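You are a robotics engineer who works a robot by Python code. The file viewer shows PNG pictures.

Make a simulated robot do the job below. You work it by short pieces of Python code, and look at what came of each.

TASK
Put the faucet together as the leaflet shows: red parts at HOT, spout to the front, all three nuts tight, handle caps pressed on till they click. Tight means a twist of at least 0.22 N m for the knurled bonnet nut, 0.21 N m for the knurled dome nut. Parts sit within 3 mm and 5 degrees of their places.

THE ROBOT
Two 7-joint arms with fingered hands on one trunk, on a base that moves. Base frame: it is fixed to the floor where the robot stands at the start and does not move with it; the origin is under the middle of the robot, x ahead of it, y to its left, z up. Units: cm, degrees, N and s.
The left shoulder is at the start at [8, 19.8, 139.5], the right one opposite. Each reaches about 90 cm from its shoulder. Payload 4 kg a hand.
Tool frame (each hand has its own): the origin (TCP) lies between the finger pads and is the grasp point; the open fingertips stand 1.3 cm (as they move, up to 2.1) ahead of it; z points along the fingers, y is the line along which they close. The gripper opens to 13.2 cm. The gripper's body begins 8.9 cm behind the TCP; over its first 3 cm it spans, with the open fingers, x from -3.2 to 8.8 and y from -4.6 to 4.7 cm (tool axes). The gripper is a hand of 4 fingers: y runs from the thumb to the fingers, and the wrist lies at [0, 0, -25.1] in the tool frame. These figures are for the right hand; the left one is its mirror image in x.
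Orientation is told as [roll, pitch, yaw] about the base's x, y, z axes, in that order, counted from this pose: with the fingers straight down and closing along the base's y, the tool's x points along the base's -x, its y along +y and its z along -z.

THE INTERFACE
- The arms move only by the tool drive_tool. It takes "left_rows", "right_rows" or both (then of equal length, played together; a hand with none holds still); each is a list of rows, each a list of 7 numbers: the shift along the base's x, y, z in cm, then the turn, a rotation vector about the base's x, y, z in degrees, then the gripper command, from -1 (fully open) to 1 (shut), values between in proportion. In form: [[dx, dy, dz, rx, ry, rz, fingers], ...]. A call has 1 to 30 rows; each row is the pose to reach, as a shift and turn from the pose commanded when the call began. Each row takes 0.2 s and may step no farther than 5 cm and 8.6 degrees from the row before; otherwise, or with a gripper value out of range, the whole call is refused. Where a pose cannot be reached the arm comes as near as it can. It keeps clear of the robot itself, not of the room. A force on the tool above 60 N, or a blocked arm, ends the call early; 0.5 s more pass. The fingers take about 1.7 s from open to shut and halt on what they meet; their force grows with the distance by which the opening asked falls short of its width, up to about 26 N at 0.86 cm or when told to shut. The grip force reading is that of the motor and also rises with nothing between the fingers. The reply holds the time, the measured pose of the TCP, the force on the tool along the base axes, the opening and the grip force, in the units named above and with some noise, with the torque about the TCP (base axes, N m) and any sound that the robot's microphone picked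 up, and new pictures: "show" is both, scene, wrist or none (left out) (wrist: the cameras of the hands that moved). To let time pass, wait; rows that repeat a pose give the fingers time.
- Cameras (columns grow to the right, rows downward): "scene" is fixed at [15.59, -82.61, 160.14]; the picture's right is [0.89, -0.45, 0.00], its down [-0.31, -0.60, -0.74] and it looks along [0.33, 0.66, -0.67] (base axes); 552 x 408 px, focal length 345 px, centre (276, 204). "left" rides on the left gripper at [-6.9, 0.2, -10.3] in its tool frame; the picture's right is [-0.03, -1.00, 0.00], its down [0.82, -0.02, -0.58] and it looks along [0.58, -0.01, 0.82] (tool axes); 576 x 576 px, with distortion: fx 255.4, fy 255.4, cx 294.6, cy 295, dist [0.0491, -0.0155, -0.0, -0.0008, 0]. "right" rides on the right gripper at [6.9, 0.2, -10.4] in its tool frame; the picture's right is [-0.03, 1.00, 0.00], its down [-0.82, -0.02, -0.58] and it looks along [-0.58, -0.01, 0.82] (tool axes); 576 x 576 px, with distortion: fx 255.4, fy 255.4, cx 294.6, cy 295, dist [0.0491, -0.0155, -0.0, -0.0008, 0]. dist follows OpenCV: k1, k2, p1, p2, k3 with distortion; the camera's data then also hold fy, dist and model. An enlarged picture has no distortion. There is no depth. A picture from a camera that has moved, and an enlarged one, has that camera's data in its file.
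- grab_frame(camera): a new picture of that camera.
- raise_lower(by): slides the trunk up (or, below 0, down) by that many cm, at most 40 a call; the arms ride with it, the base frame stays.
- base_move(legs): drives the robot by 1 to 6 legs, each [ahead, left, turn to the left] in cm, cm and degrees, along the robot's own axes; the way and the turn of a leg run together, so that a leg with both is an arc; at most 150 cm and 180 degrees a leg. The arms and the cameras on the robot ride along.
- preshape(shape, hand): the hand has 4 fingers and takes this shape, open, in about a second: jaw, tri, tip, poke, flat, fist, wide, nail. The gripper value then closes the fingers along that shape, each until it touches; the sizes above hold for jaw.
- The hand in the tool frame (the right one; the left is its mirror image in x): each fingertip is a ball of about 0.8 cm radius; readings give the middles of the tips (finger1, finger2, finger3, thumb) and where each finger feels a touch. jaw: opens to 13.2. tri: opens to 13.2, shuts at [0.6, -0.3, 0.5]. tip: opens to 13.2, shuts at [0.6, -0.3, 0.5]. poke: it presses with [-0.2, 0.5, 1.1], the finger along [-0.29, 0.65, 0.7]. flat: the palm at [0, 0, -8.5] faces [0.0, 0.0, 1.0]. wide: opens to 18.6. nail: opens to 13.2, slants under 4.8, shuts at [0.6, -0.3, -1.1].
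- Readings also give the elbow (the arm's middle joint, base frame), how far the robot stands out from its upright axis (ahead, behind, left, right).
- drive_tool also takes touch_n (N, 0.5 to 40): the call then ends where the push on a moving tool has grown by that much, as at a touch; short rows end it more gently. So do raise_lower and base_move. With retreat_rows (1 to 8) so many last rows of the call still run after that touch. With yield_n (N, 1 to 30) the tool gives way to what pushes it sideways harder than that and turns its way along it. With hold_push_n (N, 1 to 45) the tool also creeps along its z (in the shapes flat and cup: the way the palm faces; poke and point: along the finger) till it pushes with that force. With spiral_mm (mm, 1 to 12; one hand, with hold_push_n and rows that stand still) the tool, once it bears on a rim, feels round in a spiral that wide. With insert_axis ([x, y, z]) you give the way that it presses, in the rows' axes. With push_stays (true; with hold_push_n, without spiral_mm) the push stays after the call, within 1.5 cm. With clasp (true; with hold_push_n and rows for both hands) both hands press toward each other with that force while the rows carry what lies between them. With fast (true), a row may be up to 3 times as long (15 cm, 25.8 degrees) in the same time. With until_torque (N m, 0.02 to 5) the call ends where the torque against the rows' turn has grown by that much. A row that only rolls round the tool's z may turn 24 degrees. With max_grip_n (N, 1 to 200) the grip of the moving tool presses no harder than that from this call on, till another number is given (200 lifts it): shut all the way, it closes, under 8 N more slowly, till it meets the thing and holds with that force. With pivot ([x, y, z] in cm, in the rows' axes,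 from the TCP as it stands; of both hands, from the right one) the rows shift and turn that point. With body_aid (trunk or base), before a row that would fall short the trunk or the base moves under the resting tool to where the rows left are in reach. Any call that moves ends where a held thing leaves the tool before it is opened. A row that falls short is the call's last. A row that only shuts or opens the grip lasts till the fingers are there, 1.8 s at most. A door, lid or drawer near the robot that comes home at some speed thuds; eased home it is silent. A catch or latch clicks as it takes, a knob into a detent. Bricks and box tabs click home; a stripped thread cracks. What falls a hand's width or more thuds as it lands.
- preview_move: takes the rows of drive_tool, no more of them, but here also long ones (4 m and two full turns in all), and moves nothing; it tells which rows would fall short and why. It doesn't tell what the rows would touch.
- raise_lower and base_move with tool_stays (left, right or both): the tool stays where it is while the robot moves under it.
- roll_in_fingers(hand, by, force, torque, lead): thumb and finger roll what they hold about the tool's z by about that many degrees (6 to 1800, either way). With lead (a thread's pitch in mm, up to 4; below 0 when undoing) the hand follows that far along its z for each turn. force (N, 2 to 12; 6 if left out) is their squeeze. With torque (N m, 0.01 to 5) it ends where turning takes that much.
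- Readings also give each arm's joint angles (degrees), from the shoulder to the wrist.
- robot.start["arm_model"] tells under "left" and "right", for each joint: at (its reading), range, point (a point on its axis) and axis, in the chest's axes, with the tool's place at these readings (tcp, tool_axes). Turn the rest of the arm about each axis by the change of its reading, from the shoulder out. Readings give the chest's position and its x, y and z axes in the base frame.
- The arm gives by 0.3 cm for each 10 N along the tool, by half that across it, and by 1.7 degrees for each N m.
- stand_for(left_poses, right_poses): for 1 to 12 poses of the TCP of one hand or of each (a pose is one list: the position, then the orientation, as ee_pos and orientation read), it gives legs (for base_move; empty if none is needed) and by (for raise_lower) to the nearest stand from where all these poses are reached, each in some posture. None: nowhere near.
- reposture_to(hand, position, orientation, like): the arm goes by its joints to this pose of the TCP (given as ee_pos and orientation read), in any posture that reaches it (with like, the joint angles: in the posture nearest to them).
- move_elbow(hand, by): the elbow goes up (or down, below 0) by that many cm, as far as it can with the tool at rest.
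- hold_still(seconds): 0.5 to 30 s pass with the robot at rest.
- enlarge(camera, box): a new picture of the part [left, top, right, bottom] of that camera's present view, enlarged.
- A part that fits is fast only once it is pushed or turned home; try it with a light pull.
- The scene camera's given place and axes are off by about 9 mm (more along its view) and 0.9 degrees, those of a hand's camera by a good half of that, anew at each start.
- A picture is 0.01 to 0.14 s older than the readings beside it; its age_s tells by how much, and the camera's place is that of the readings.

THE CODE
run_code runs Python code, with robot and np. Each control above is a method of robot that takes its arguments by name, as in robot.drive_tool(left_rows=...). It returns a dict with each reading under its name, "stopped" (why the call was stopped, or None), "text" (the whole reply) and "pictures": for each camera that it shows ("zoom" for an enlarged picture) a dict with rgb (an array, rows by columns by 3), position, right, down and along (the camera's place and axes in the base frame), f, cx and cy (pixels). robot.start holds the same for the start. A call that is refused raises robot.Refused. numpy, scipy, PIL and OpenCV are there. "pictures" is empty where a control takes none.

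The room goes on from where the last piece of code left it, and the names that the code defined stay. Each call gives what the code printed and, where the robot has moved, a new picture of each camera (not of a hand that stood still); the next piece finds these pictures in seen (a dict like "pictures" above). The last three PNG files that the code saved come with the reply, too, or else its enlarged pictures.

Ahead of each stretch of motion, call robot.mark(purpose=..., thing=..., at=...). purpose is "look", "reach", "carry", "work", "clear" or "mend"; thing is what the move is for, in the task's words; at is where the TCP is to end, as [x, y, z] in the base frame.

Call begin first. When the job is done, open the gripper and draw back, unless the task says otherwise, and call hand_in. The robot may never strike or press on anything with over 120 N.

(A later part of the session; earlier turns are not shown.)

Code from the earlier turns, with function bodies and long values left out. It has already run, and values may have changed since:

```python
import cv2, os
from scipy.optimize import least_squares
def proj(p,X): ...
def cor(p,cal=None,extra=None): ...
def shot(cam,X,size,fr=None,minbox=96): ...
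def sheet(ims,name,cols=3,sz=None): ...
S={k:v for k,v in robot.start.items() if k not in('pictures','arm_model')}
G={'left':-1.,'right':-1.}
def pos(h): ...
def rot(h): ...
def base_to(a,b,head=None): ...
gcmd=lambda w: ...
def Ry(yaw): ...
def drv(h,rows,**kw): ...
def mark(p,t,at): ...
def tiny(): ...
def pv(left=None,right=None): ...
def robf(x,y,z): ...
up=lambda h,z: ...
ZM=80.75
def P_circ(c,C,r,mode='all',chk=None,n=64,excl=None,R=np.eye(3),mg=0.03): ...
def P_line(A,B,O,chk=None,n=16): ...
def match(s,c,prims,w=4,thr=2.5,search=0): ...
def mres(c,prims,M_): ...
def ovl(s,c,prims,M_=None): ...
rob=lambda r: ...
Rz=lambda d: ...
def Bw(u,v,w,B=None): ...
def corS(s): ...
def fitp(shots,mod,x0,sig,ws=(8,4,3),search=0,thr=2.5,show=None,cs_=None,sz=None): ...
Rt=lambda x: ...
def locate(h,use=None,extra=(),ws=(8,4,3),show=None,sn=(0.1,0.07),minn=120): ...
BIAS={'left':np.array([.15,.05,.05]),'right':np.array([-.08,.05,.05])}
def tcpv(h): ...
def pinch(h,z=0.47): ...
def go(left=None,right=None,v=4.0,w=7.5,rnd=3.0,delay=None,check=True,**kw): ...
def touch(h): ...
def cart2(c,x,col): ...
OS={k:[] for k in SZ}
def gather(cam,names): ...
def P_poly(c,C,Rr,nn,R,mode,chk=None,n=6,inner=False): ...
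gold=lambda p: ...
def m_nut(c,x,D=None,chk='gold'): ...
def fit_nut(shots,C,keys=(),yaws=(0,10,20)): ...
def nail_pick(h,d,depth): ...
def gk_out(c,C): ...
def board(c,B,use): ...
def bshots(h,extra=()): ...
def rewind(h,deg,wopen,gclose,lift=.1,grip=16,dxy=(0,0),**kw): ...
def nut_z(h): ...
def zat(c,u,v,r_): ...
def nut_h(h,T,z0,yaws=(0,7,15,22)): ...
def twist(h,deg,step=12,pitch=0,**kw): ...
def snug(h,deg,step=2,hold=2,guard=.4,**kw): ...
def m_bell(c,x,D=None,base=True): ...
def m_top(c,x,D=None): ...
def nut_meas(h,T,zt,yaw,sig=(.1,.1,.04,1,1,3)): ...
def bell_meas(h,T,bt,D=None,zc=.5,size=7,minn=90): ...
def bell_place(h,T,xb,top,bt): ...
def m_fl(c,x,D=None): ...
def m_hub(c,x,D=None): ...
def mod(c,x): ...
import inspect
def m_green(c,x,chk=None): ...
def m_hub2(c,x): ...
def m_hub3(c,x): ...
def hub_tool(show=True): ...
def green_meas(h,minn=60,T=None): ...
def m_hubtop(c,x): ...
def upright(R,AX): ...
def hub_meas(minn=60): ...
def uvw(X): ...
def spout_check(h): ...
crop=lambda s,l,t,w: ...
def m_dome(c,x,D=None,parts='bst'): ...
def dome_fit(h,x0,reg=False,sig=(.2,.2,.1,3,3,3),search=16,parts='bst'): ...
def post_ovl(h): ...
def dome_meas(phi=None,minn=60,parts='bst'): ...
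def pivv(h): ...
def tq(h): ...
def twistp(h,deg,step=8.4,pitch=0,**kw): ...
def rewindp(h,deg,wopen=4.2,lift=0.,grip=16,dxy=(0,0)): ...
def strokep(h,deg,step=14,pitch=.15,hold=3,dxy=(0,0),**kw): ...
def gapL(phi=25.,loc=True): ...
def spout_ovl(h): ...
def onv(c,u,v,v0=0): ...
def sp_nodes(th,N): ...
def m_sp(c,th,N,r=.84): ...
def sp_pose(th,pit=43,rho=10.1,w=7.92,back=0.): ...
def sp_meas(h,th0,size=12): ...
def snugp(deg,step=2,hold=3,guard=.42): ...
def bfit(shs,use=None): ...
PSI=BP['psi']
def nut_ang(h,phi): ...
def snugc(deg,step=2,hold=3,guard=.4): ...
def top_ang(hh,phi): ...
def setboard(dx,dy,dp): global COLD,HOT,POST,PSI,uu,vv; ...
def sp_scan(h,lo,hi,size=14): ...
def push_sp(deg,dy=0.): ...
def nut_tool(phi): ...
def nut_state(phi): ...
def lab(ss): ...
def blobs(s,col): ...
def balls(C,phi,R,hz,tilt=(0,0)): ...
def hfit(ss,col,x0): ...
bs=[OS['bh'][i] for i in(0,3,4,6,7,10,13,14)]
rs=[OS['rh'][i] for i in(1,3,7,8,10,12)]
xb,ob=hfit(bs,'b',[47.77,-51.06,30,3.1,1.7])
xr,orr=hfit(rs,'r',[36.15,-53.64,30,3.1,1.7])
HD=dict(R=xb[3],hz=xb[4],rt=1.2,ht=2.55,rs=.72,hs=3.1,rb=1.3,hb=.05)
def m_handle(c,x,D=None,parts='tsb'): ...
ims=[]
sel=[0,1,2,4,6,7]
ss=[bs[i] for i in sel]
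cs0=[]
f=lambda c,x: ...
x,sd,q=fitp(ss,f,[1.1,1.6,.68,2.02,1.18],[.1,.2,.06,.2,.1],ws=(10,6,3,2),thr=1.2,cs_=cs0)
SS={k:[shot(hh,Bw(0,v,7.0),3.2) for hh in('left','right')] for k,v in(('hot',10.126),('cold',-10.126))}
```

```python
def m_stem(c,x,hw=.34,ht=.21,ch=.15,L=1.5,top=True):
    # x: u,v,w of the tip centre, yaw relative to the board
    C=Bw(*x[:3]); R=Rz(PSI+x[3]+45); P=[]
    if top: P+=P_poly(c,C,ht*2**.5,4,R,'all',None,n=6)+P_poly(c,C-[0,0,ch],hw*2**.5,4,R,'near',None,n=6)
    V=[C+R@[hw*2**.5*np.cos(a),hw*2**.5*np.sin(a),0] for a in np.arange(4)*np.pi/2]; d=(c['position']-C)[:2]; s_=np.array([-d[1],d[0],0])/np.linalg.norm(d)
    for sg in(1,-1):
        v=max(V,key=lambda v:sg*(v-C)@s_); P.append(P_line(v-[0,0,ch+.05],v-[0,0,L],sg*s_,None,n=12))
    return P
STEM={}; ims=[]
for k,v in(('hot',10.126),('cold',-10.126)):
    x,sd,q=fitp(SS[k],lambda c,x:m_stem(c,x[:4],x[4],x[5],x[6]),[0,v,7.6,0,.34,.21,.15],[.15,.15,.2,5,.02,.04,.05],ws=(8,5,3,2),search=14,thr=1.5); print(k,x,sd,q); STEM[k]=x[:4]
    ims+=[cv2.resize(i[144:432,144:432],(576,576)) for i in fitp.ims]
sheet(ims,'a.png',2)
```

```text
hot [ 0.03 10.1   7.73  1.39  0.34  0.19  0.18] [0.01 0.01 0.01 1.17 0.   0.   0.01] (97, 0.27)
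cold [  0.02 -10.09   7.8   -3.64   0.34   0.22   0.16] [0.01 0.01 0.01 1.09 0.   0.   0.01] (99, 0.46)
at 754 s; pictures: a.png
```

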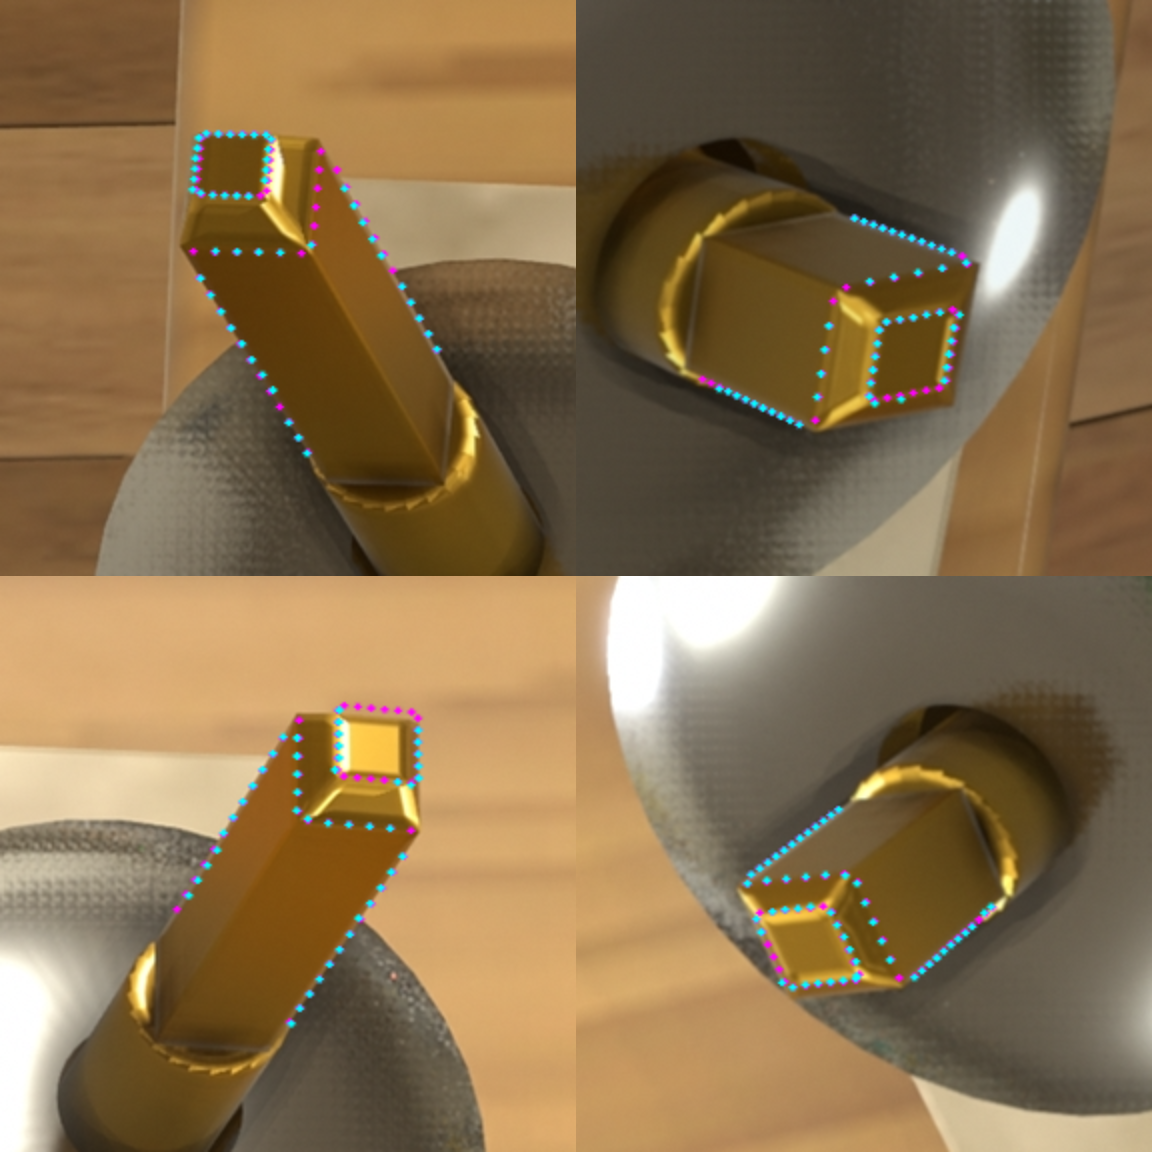

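```python
RH=np.r_[xr[:2],ZM]; BH=np.r_[xb[:2],ZM]; yl=xr[2]+45; yr=xb[2]+45
Lw=[(pos('left')-rot('left')[:,2]*2+[0,0,2],None,None),(robf(47,13,97),yl,gcmd(3.8))]
Rw=[(robf(52,-15,97.5),yr,gcmd(3.8))]
print(pv(Lw,Rw))
mark('reach','cross handles',RH+[0,0,3])
go(Lw,Rw)
base_to(6,-41.5)
def hfit1(s,col,x0,c=None,sig=(.5,.5,.03,.5,.5,5),search=20,parts='tsb',ws=(10,5,3,2)):
    """pose of a handle from one picture: x,y,z of its bottom, tilt, arm direction"""
    c=c or cor(s); b_=blobs(s,col); x=np.array(x0,float); x00=x.copy(); sig=np.array(sig,float); A=[]
    for th_ in(90,40,25):
        P=proj(c,balls(x[:3],x[5],HD['R'],HD['hz'],x[3:5])); A=[]
        Aexp=np.pi*(.6*c['f']/((balls(x[:3],x[5],HD['R'],HD['hz'])-c['position'])@c['along']))**2
        for k in range(4):
            if len(b_):
                dd=np.linalg.norm(b_[:,:2]-P[k],axis=1); j=dd.argmin()
                if dd[j]<th_ and b_[j,2]>.8*Aexp[k]: A.append((k,b_[j,:2]))
        if not A: break
        rb=lambda y: np.concatenate([(proj(c,balls(y[:3],y[5],HD['R'],HD['hz'],y[3:5])[k])[0]-p)/2.5 for k,p in A])
        x=least_squares(lambda y: np.r_[rb(y),(y-x00)/sig],x,loss='soft_l1').x
    for i,w in enumerate(ws):
        M_=match(s,c,m_handle(c,x,None,parts),w=w,thr=1.2,search=(search if len(A)<2 else 4) if i==0 else 0)
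        so=least_squares(lambda y: np.r_[rob(mres(c,m_handle(c,y,None,parts),M_)/max(1,w/4))*.4,rb(x*0+y) if A else [],(y-x00)/sig],x,x_scale=np.minimum(sig,1)*.1,max_nfev=25); x=so.x
    im=ovl(s,c,m_handle(c,x,None,parts),M_)
    for p in proj(c,balls(x[:3],x[5],HD['R'],HD['hz'],x[3:5])): cv2.circle(im,(int(p[0]),int(p[1])),4,(255,255,0),-1)
    hfit1.im=im; r=mres(c,m_handle(c,x,None,parts),M_); print('handle',x,'knobs',len(A),'edges',len(r),np.median(np.abs(r)).round(2)); return x
ims=[]
for hh,col,C,ph in(('left','r',RH,xr[2]),('right','r',RH,xr[2]),('left','b',BH,xb[2]),('right','b',BH,xb[2])):
    s=shot(hh,C+[0,0,1.2],8)
    if s is not None: hfit1(s,col,np.r_[C,0,0,ph]); ims.append(hfit1.im)
gather('left',['rcap','bcap']); gather('right',['rcap','bcap'])
sheet(ims,'a.png',4,400)
```

```text
every row is in reach
left t 758.3 pos [70.42 43.53 97.07] ab [58.41 58.66] ori [0.0, 0.1, 66.0] F [0.3, 0.0, 0.7] T [0.02, 0.01, 0.05] open 3.76 grip 0.1
right t 758.3 pos [68.86 15.28 97.44] ab [63.44 30.82] ori [0.4, 0.2, 76.5] F [0.9, -0.6, -0.5] T [-0.01, 0.03, -0.03] open 3.81 grip 0.0
base [  5.46 -39.81] -13.8 chest [-3.37, -40.35, 130.09]
handle [ 36.13 -54.3   80.75   0.33  -0.16  20.82] knobs 3 edges 90 0.8
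handle [ 36.26 -53.61  80.75   0.05  -0.12  20.03] knobs 1 edges 98 0.73
handle [ 47.96 -51.52  80.75   0.02   0.01  31.59] knobs 1 edges 40 0.57
handle [ 48.   -50.99  80.75   0.15  -0.04  31.41] knobs 4 edges 97 0.64
at 763 s; pictures: scene, right, left, a.png
```

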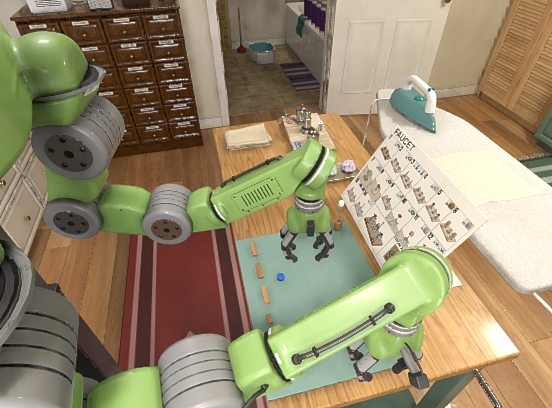

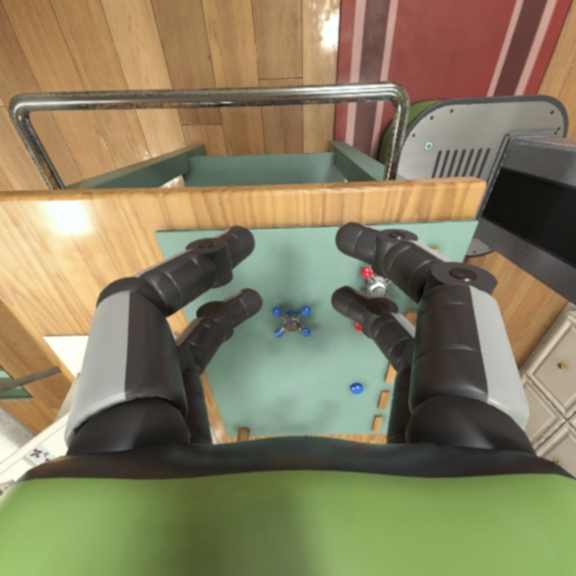

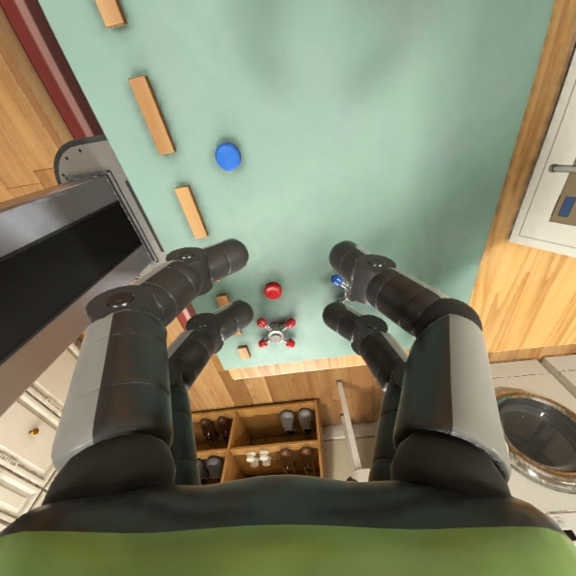

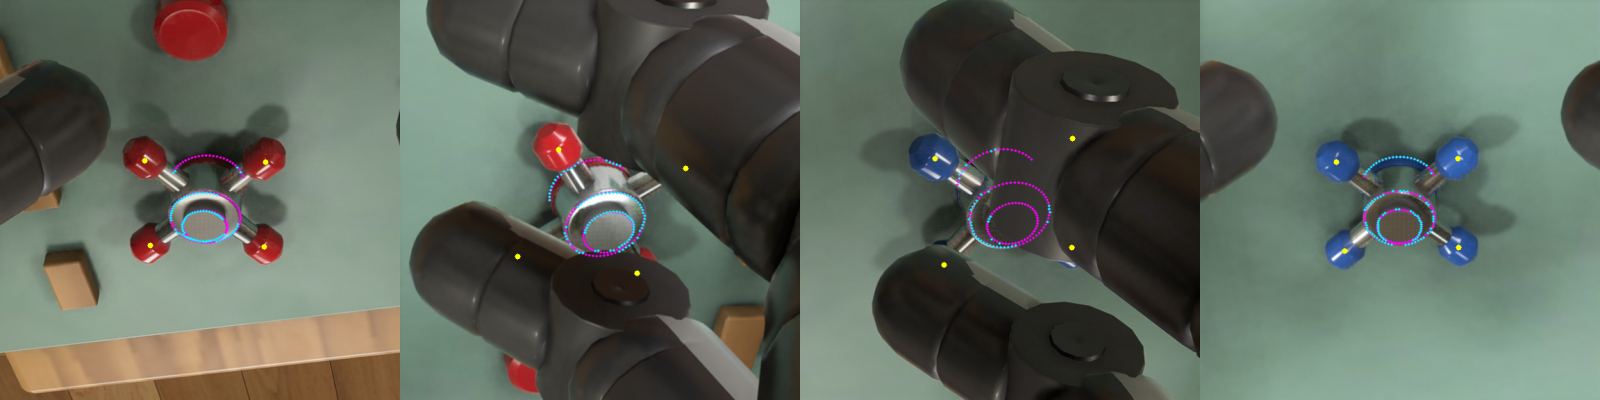

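```python
h='right'; BH=np.array([47.95,-51.25,ZM]); RH=np.array([36.15,-54.02,ZM])
TR=np.r_[BH[:2],84.6]-Ry(yr)@(np.array([1.82,0,0])+BIAS[h]*[1,1,0])
mark('reach','blue cross handle',np.r_[TR[:2],82.3])
go(None,[(np.r_[TR[:2],89],yr,None),(TR,yr,None)])
def hand_handle(h,col,C,ph,sig=(.5,.5,.1,.3,.3,5)):
    s=shot(h,np.array(C)+[0,0,1.2],8); x=hfit1(s,col,np.r_[C,0,0,ph],sig=sig)
    yaw=S[h+'_orientation'][2]; e=rot(h).T@(x[:3]-tcpv(h)[0]); print('in tool',e,'yaw err',(x[5]-yaw)%90-45); return x,e
x,e=hand_handle(h,'b',BH,xb[2]); sheet([hfit1.im],'a.png',1)
gather('right',['rcap','bcap'])
```

```text
right t 765.6 pos [ 48.33 -49.86  84.64] ab [ 58.57 -37.3 ] ori [-0.1, 0.0, 76.1] F [0.4, 0.1, -0.4] T [0.0, 0.05, -0.01] open 3.84 grip 0.1
handle [ 47.9  -51.12  80.69   0.    -0.03  31.5 ] knobs 4 edges 90 0.51
in tool [1.63 0.05 3.88] yaw err 0.4033999796101142
at 766 s; pictures: scene, right, a.png
```

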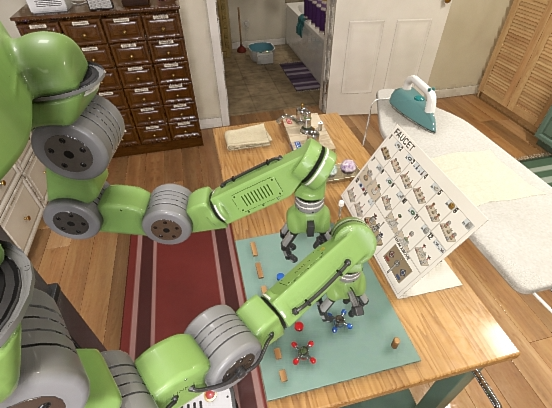

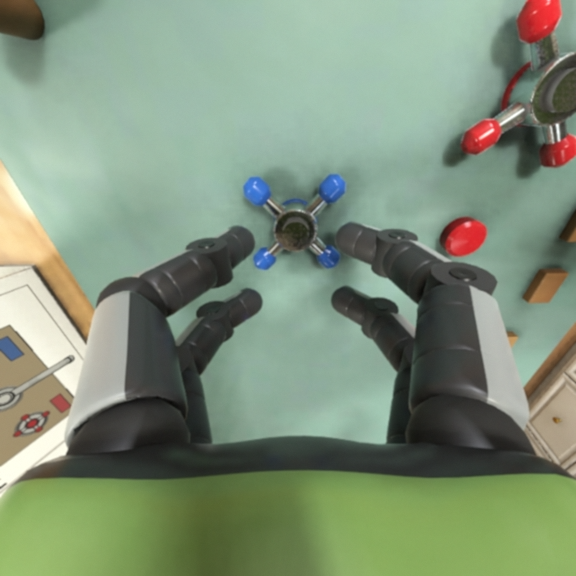

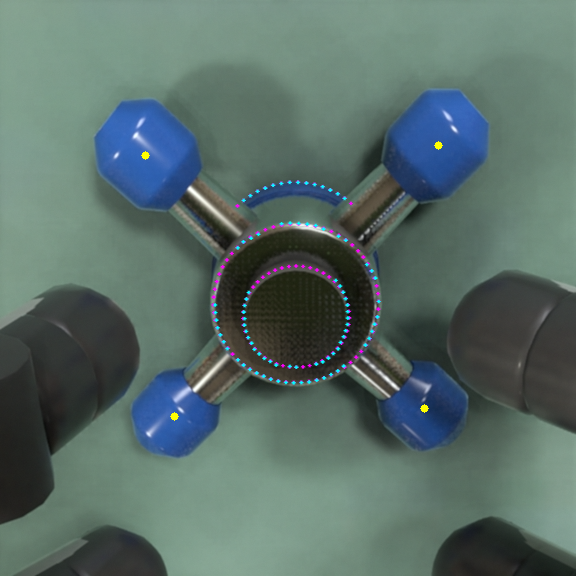

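```python
d=rot(h)@[e[0]-1.83,e[1]-.02,0]
rows=[[d[0]*k,d[1]*k,-z,0,0,.4*k,G[h]] for k,z in((.6,.15),(1,.5),(1,1.0),(1,1.5),(1,1.9),(1,2.15),(1,2.3))]
r=drv(h,rows,touch_n=3); touch(h)
x,e=hand_handle(h,'b',x[:3],x[5]); sheet([hfit1.im],'a.png',1)
```

```text
right t 767.3 pos [ 48.56 -49.49  82.29] ab [ 58.71 -36.89] ori [0.0, -0.1, 76.7] F [0.8, 0.0, 0.9] T [0.0, 0.0, -0.03] open 3.83 grip 0.0
right touch [None, None, [-1.81, -2.7, 1.49], None]
handle [ 47.95 -51.12  80.74   0.03   0.03  31.45] knobs 4 edges 82 0.6
in tool [1.88 0.02 1.53] yaw err -0.2535624646141059
at 767 s; pictures: scene, right, a.png
```

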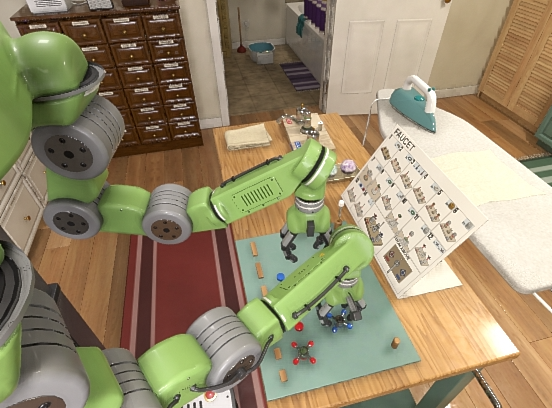

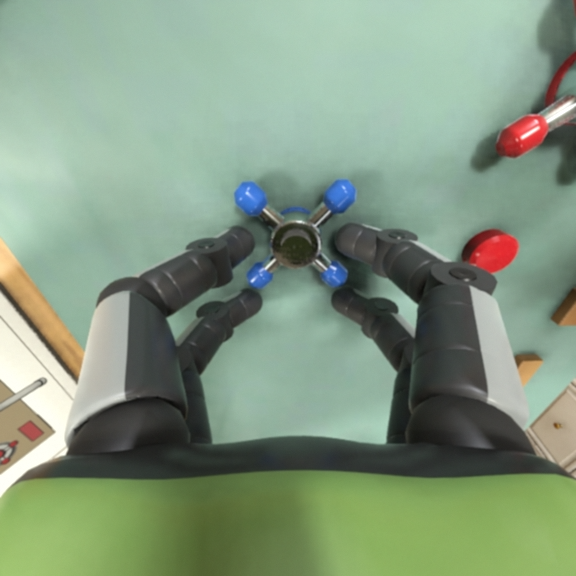

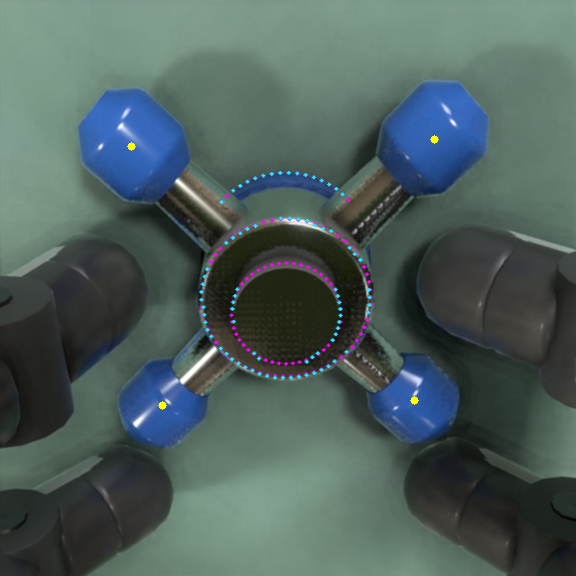

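```python
d=rot(h)@[.05,0,-.12]
r=drv(h,[list(d)+[0,0,0,gcmd(3.0)]]+[list(d)+[0,0,0,1]]*5,max_grip_n=12); touch(h); print(S['right_fingertips'])
mark('carry','blue cross handle',robf(52,-22,96.5))
r=drv(h,[[0,0,z,0,0,0,1] for z in(0,.3,1.0,2.0,3.2)]); touch(h)
def held_handle(h,col,reg=False,x0=None):
    yaw=S[h+'_orientation'][2]; s=shot(h,pinch(h,.4),8); c=corS(s) if reg else cor(s); sh=c['position']-cor(s)['position']
    if h in HT_: a=rot(h)@HT_[h][1]; x0=np.r_[tcpv(h)[0]+sh+rot(h)@HT_[h][0],-np.degrees(a[1]),np.degrees(a[0]),yaw+HT_[h][2]]; sig=(.2,.2,.05,3,3,3)
    else: x0=np.r_[pinch(h,1.62),0,0,yaw+45]; sig=(.2,.2,.1,4,4,4)
    x=hfit1(s,col,x0,c=c,sig=sig); e=rot(h).T@(x[:3]-sh-tcpv(h)[0]); print('in tool',e,'rel yaw',x[5]-yaw)
    if h not in HT_: HT_[h]=(e,rot(h).T@Rt(x[3:5])[:,2],x[5]-yaw)
    return x
HT_={}
x=held_handle(h,'b'); sheet([hfit1.im],'a.png',1)
```

```text
right t 769.4 pos [ 48.42 -49.49  82.47] ab [ 58.57 -36.92] ori [0.1, -0.1, 76.7] F [-0.2, 0.0, 0.3] T [-0.02, 0.0, -0.03] open 1.72 grip 1.0
right touch [[1.79, 1.03, 0.42], None, None, [1.85, -1.44, 0.4]]
[[1.8, 1.61, 0.29], [-1.71, 0.52, 0.55], [-1.85, -0.57, 0.44], [1.84, -2.01, 0.4]]
right t 770.8 pos [ 48.37 -49.59  85.68] ab [ 58.55 -37.03] ori [0.0, -0.2, 76.7] F [0.1, -0.7, -0.5] T [0.0, -0.02, -0.01] open 1.4 grip 12.1
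right touch [[1.89, 1.0, 0.38], None, None, [1.81, -1.26, 0.39]]
handle [ 47.97 -51.27  83.96   0.43   2.2  122.42] knobs 4 edges 82 0.55
in tool [ 1.79 -0.11  1.57] rel yaw 45.71579570221279
at 771 s; pictures: scene, right, a.png
```

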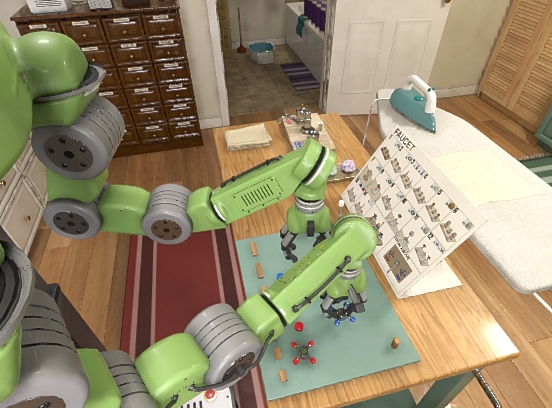

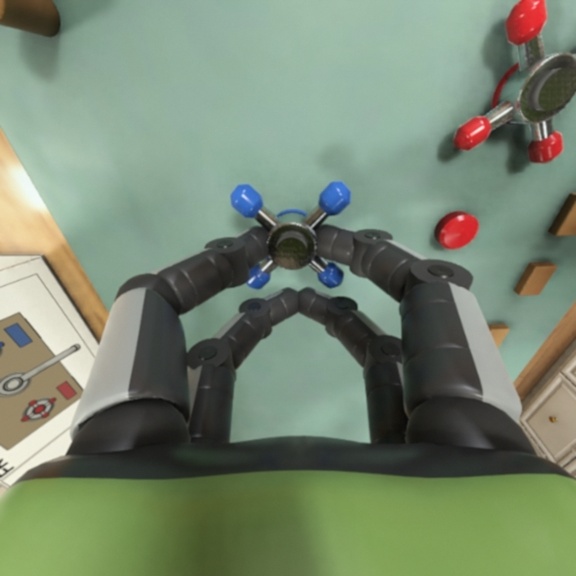

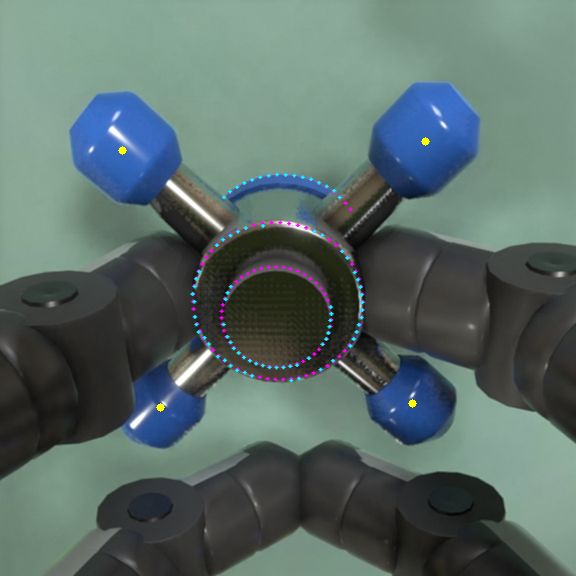

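```python
s=shot('right',RH+[0,0,1.2],8); xr2=hfit1(s,'r',np.r_[RH,0,0,20.9]); gather('right',['rcap'])
h='left'; RH=np.r_[(RH[:2]+xr2[:2])/2,ZM]; yl=65.9
TL=np.r_[RH[:2],84.6]-Ry(yl)@(np.array([-1.83,0,0])+BIAS[h]*[1,1,0])
Lw=[(np.r_[TL[:2],90],yl,None),(TL,yl,None)]
Rw=[(up('right',90),None,None),(robf(53,-24,96.5),PSI+135,None)]
mark('reach','red cross handle',np.r_[TL[:2],82.4])
go(Lw,Rw,delay={'left':4})
x,e=hand_handle(h,'r',RH,20.9); sheet([hfit1.im],'a.png',1)
gather('left',['rcap','bcap'])
```

```text
handle [ 35.98 -53.97  80.75   0.11  -0.05  22.11] knobs 3 edges 70 0.53
left t 774.5 pos [ 35.53 -55.52  84.39] ab [ 47.43 -45.77] ori [0.2, 0.0, 65.7] F [0.0, -0.2, 0.8] T [0.0, -0.01, -0.02] open 3.76 grip 0.2
right t 774.5 pos [ 41.99 -76.09  96.26] ab [ 58.48 -64.29] ori [0.1, 0.0, 117.3] F [0.1, 0.5, -0.8] T [-0.01, 0.05, 0.02] open 1.39 grip 11.9
handle [ 36.09 -54.08  80.76   0.09  -0.11  20.83] knobs 3 edges 84 0.85
in tool [-1.65 -0.03  3.58] yaw err 0.12946789669616976
at 774 s; pictures: scene, right, left, a.png
```

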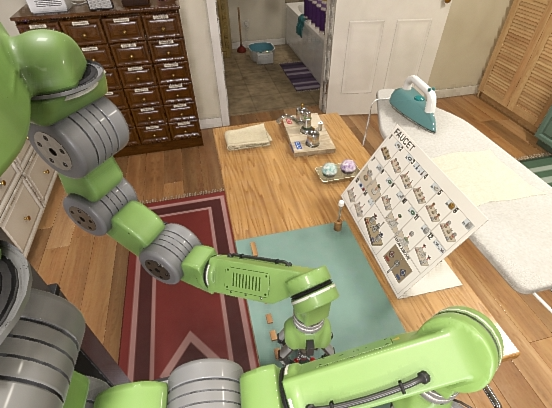

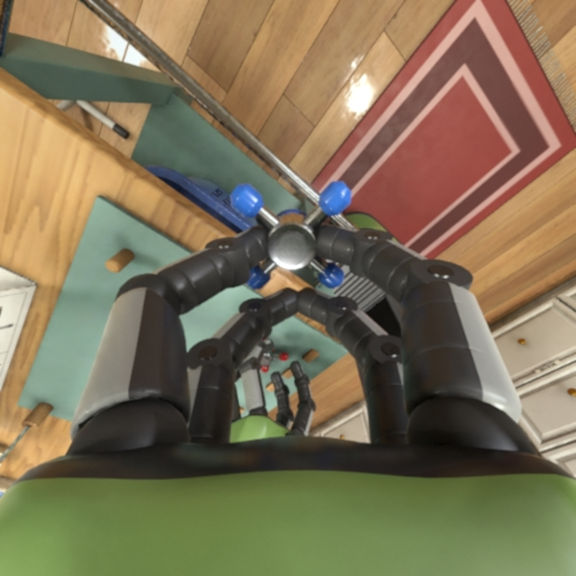

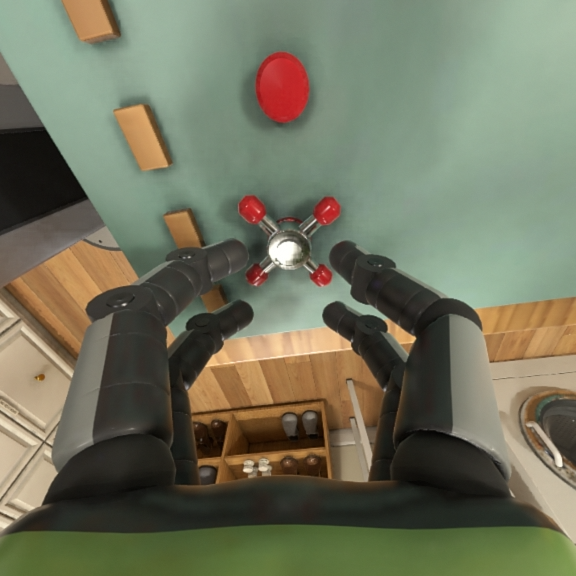

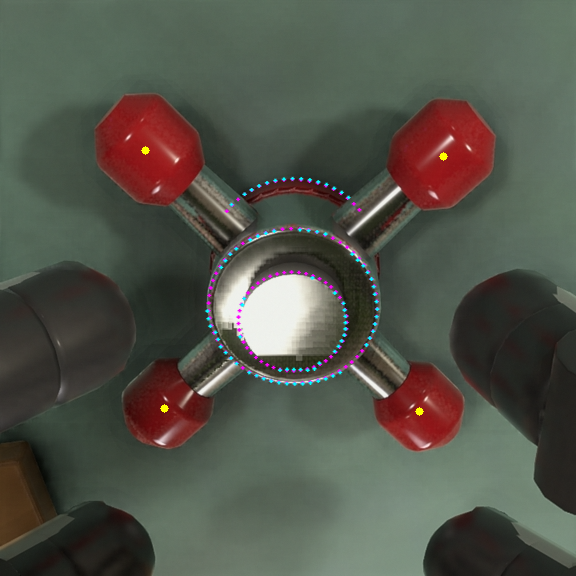

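```python
d=rot(h)@[e[0]+1.83,e[1],0]
rows=[[d[0]*k,d[1]*k,-z,0,0,0,G[h]] for k,z in((.6,.15),(1,.5),(1,1.0),(1,1.45),(1,1.78),(1,1.95))]
r=drv(h,rows,touch_n=3); touch(h)
x,e=hand_handle(h,'r',x[:3],x[5]); im=hfit1.im
assert abs(e[0]+1.83)<.25 and abs(e[1])<.3
d=rot(h)@[e[0]+1.83,e[1],e[2]-1.62]
r=drv(h,[list(d)+[0,0,0,gcmd(3.0)]]+[list(d)+[0,0,0,1]]*6,max_grip_n=12); touch(h); print(S['left_fingertips'])
mark('carry','red cross handle',robf(50,12,96.5))
r=drv(h,[[0,0,z,0,0,0,1] for z in(0,.3,1.0,2.0,3.2)]); touch(h)
x=held_handle(h,'r'); sheet([im,hfit1.im],'a.png',2); gather('left',['rcap','bcap'])
```

```text
left t 776.0 pos [ 35.37 -55.8   82.56] ab [ 47.34 -46.08] ori [0.3, 0.0, 65.8] F [-0.4, -1.2, 0.2] T [0.03, -0.01, 0.01] open 3.76 grip 0.0
left touch None
handle [ 36.03 -54.06  80.79  -0.05  -0.07  20.95] knobs 4 edges 72 0.86
in tool [-1.9  -0.11  1.84] yaw err 0.14951128569596506
left t 778.2 pos [ 35.53 -55.67  82.37] ab [ 47.46 -45.92] ori [0.2, 0.0, 65.8] F [-0.5, 1.0, -0.9] T [-0.01, 0.05, -0.03] open 1.2 grip 5.6
left touch [[-1.89, 1.26, 0.51], None, None, [-1.86, -1.08, 0.55]]
[[-1.8, 1.77, 0.49], [1.77, 0.46, 0.51], [1.8, -0.63, 0.52], [-1.82, -1.71, 0.56]]
left t 779.7 pos [ 35.63 -55.71  85.44] ab [ 47.57 -45.94] ori [0.2, 0.0, 65.7] F [0.4, 0.5, -1.3] T [-0.01, -0.01, 0.01] open 1.17 grip 11.8
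left touch [[-1.94, 1.17, 0.58], None, None, [-2.0, -1.2, 0.51]]
handle [ 36.23 -54.03  83.91   1.08  -0.09 110.47] knobs 2 edges 80 0.48
in tool [-1.92 -0.03  1.68] rel yaw 44.76509491506201
at 780 s; pictures: scene, left, a.png
```

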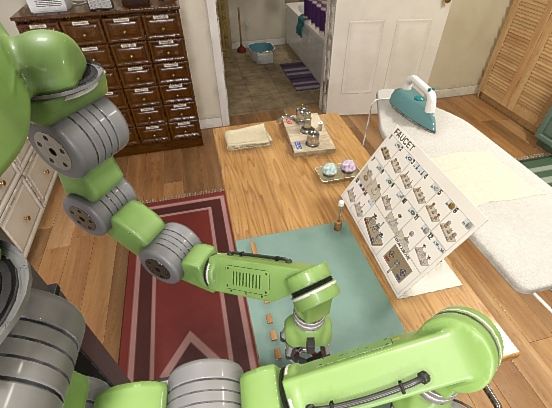

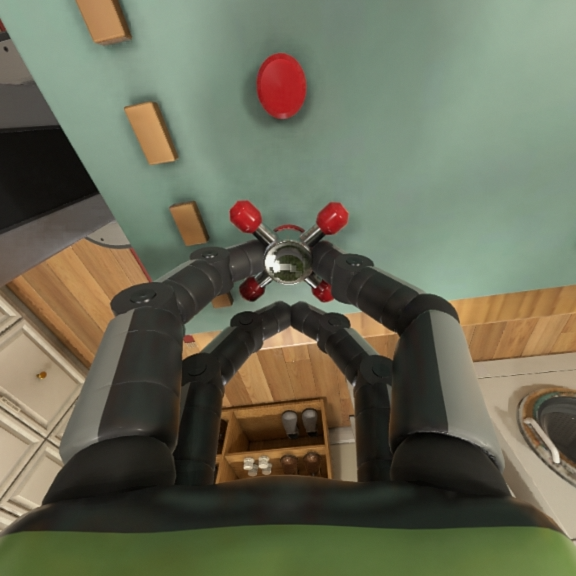

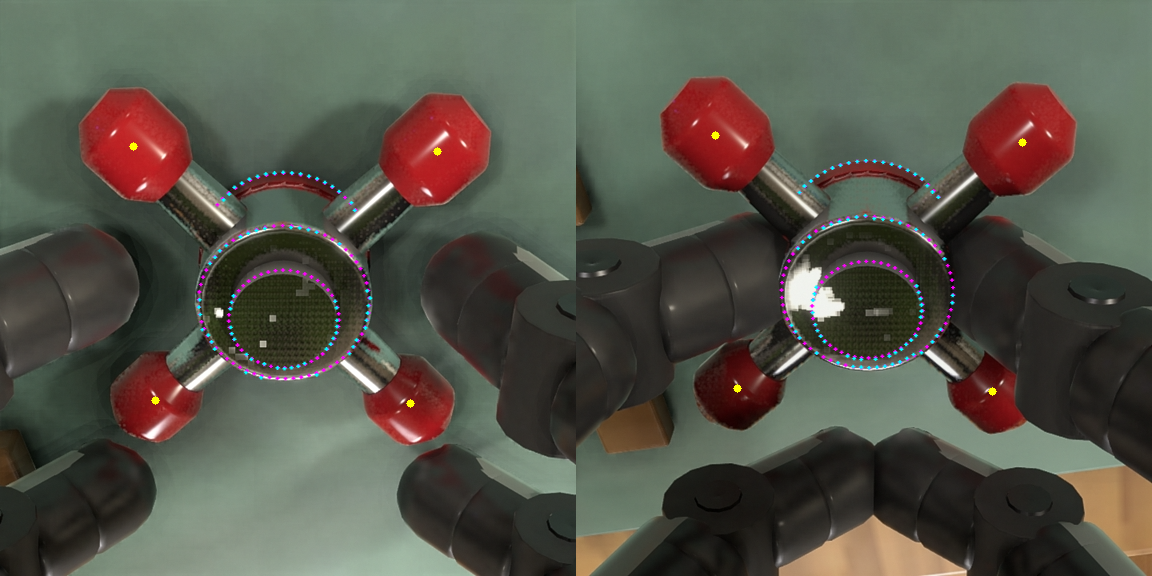

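```python
mark('carry','cross handles',Bw(-12,0,13))
go([(up('left',90),None,None),(robf(51,13,96.5),PSI+46,None)],[(robf(52,-15,96.5),PSI+132,None)],delay={'right':3})
base_to(12,47.3)
touch('left'); touch('right')
def hpose(h,k,z):
    e,a,ry=HT_[h]; s=STEM[k]; yaw=PSI+s[3]*.7+(90 if h=='left' else 180)-ry
    R=upright(Ry(yaw),a); return np.r_[Bw(*s[:3])[:2],z]-R@(e+BIAS[h]),R
TL,RL=hpose('left','hot',90.7); TR,RR=hpose('right','cold',90.7)
Lw=[(np.r_[TL[:2],95],RL,None),(TL,RL,None)]; Rw=[(np.r_[TR[:2],95],RR,None),(TR,RR,None)]
print(TL,TR,pv(Lw,Rw))
```

```text
left t 782.7 pos [ 48.62 -39.57  96.61] ab [ 56.47 -27.23] ori [-0.1, 0.2, 28.7] F [-0.1, 0.0, -0.6] T [0.02, 0.03, -0.02] open 1.03 grip 12.2
right t 782.7 pos [ 43.01 -66.7   96.78] ab [ 57.3  -54.92] ori [0.0, 0.1, 115.0] F [0.6, -0.7, -0.6] T [0.02, 0.0, -0.02] open 1.38 grip 12.1
base [11.64 45.5 ] -12.2 chest [22.09, 41.25, 130.16]
left touch [[-1.81, 1.17, 0.54], None, None, [-1.87, -1.18, 0.49]]
right touch [[1.72, 0.92, 0.31], None, None, [1.82, -1.32, 0.45]]
[87.32 36.87 92.46] [81.93 19.97 92.32] every row is in reach
at 788 s; pictures: scene, right, left
```

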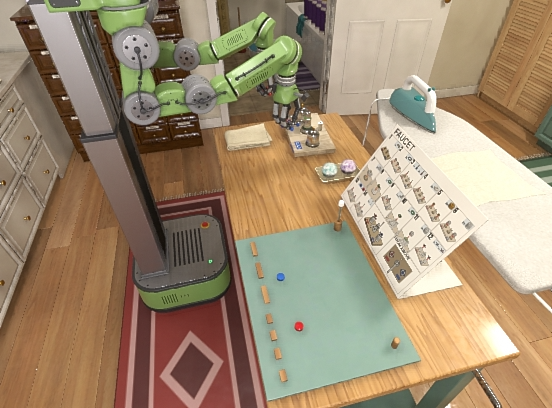

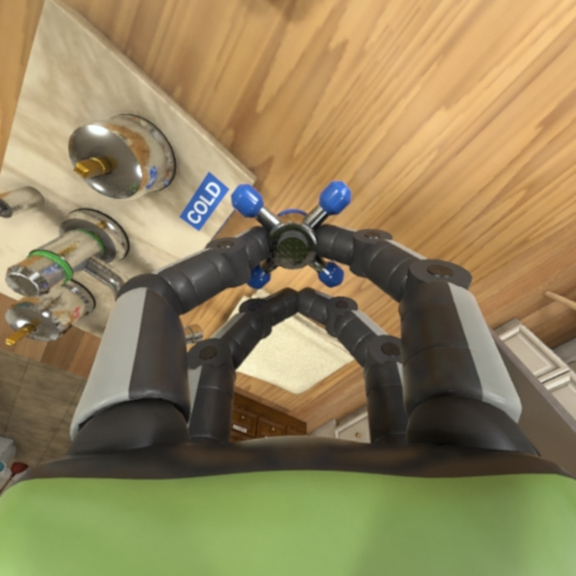

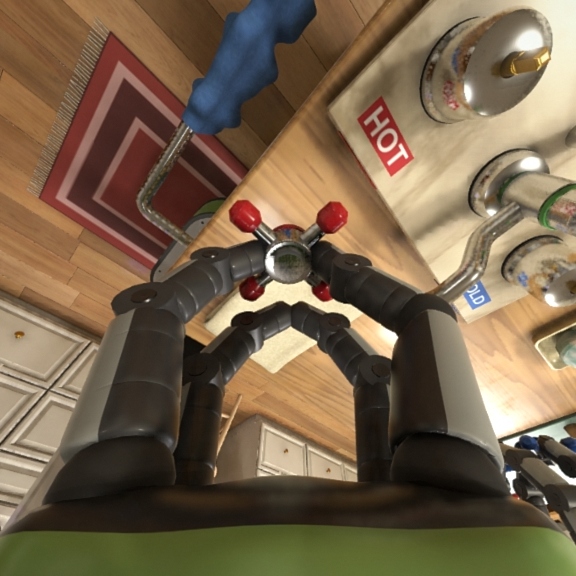

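```python
locate('left',minn=60); locate('right',minn=60)
BELL={}; ims=[]
for k,v,hh in(('hot',10.126,'left'),('cold',-10.126,'right')):
    s=shot(hh,Bw(0,v,5.6),6); ss=[s]+SS[k]
    x,sd,q=fitp(ss,lambda c,x:[P_circ(c,Bw(*x[:3]),x[3],'all','nd')],[0,v,5.12,2.29],[.15,.15,.15,.05],ws=(10,5,3),search=8,thr=1.5); print(k,x,sd,q); BELL[k]=x; ims+=fitp.ims[:2]
    x,sd,q=fitp([s],lambda c,x:m_stem(c,x,.34,.20,.17),STEM[k],[.15,.15,.03,5],ws=(8,5,3,2),search=14,thr=1.5); print('stem',x,q); ims+=fitp.ims
sheet(ims,'a.png',3)
```

```text
locate left [ 0.08 -0.09  0.04  0.05 -0.01  0.03] sd [0.02 0.03 0.03] good 165 of 197 0.26
locate right [-0.28 -0.17 -0.12  0.01 -0.07 -0.05] sd [0.02 0.04 0.03] good 117 of 167 0.57
hot [-0.06 10.09  5.16  2.29] [0.   0.   0.01 0.  ] (151, 0.4)
stem [ 0.09 10.02  7.73 -0.78] (41, 0.75)
cold [ -0.04 -10.11   5.17   2.29] [0.01 0.   0.01 0.  ] (161, 0.59)
stem [  0.07 -10.11   7.8   -1.15] (51, 0.35)
at 788 s; pictures: a.png
```

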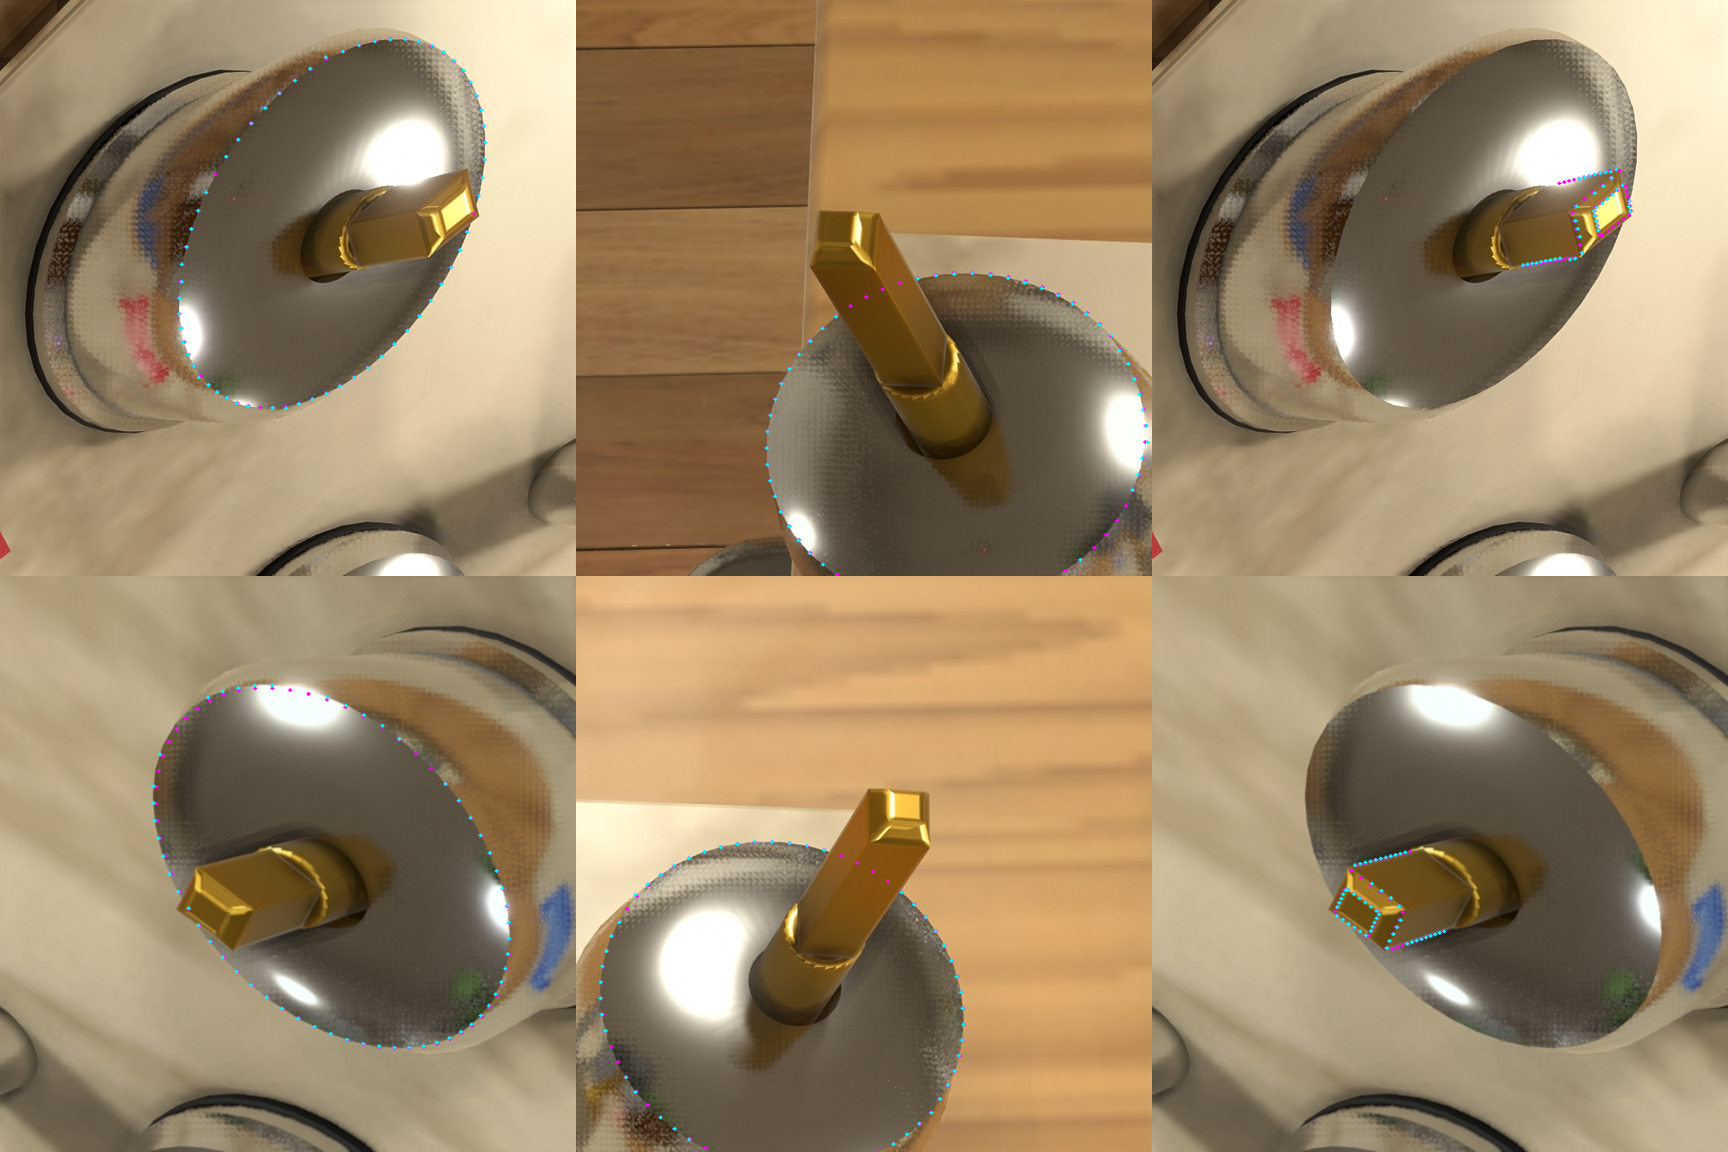

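```python
STEM['hot']=np.array([.05,10.07,7.75,.3]); STEM['cold']=np.array([.04,-10.10,7.77,-2.6])
TL,RL=hpose('left','hot',90.65); TR,RR=hpose('right','cold',90.65)
mark('carry','cross handles',TL-[0,0,2.2])
go([(np.r_[TL[:2],95],RL,None),(TL,RL,None)],[(np.r_[TR[:2],95],RR,None),(TR,RR,None)],rnd=2)
KEY={'left':('hot','r'),'right':('cold','b')}
def handle_meas(h,minn=60):
    k,col=KEY[h]; locate(h,minn=minn); x=held_handle(h,col,reg=True); im=hfit1.im; B=BELL[k]
    s=shot(h,Bw(*B[:2],5.6),7); c=corS(s)
    y,sd,q=fitp([s],lambda c,y:[P_circ(c,Bw(*B[:3])+y,B[3],'all','nd',n=96)],[0,0,0],[.12,.12,.05],ws=(8,5,3),thr=1.5)
    T=Bw(*STEM[k][:3]); need=T[:2]-x[:2]
    print(h,'need',need,'bell off',y,q,'need(bell)',need+y[:2],'bottom z %.2f'%x[2],'yaw err %.1f'%((x[5]-PSI-STEM[k][3]+45)%90-45))
    handle_meas.ims=[im,fitp.ims[0]]; return x,need+.7*y[:2]
xl,nl=handle_meas('left'); ims=list(handle_meas.ims); xr_,nr=handle_meas('right'); sheet(ims+handle_meas.ims,'a.png',2)
```

```text
left t 789.5 pos [87.39 37.09 92.36] ab [76.42 56.33] ori [-0.4, 1.2, 28.2] F [-1.6, -0.7, -1.2] T [-0.03, -0.01, 0.02] open 1.02 grip 11.8
right t 789.5 pos [81.88 20.07 92.08] ab [75.  38.5] ori [-2.3, -0.4, 115.2] F [0.5, -0.3, -1.0] T [0.04, -0.02, 0.01] open 1.37 grip 12.3
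locate left [-0.01 -0.11  0.07  0.   -0.01 -0.  ] sd [0.03 0.03 0.01] good 68 of 89 0.2
handle [89.03 37.94 90.63 -1.07  0.08 73.61] knobs 2 edges 70 0.68
in tool [-1.97 -0.04  1.64] rel yaw 45.41483852737849
left need [-0.18 -0.25] bell off [-0.01  0.01 -0.  ] (49, 0.31) need(bell) [-0.2  -0.24] bottom z 90.63 yaw err 0.8
locate right [-0.07 -0.    0.11 -0.01 -0.05  0.05] sd [0.03 0.03 0.01] good 73 of 86 0.22
handle [ 82.78  18.63  90.4   -1.35  -1.89 161.16] knobs 3 edges 83 0.72
in tool [ 1.85 -0.11  1.6 ] rel yaw 45.96307921681698
right need [-0.01 -0.18] bell off [-0. -0. -0.] (40, 0.27) need(bell) [-0.01 -0.19] bottom z 90.40 yaw err 1.3
at 789 s; pictures: scene, right, left, a.png
```

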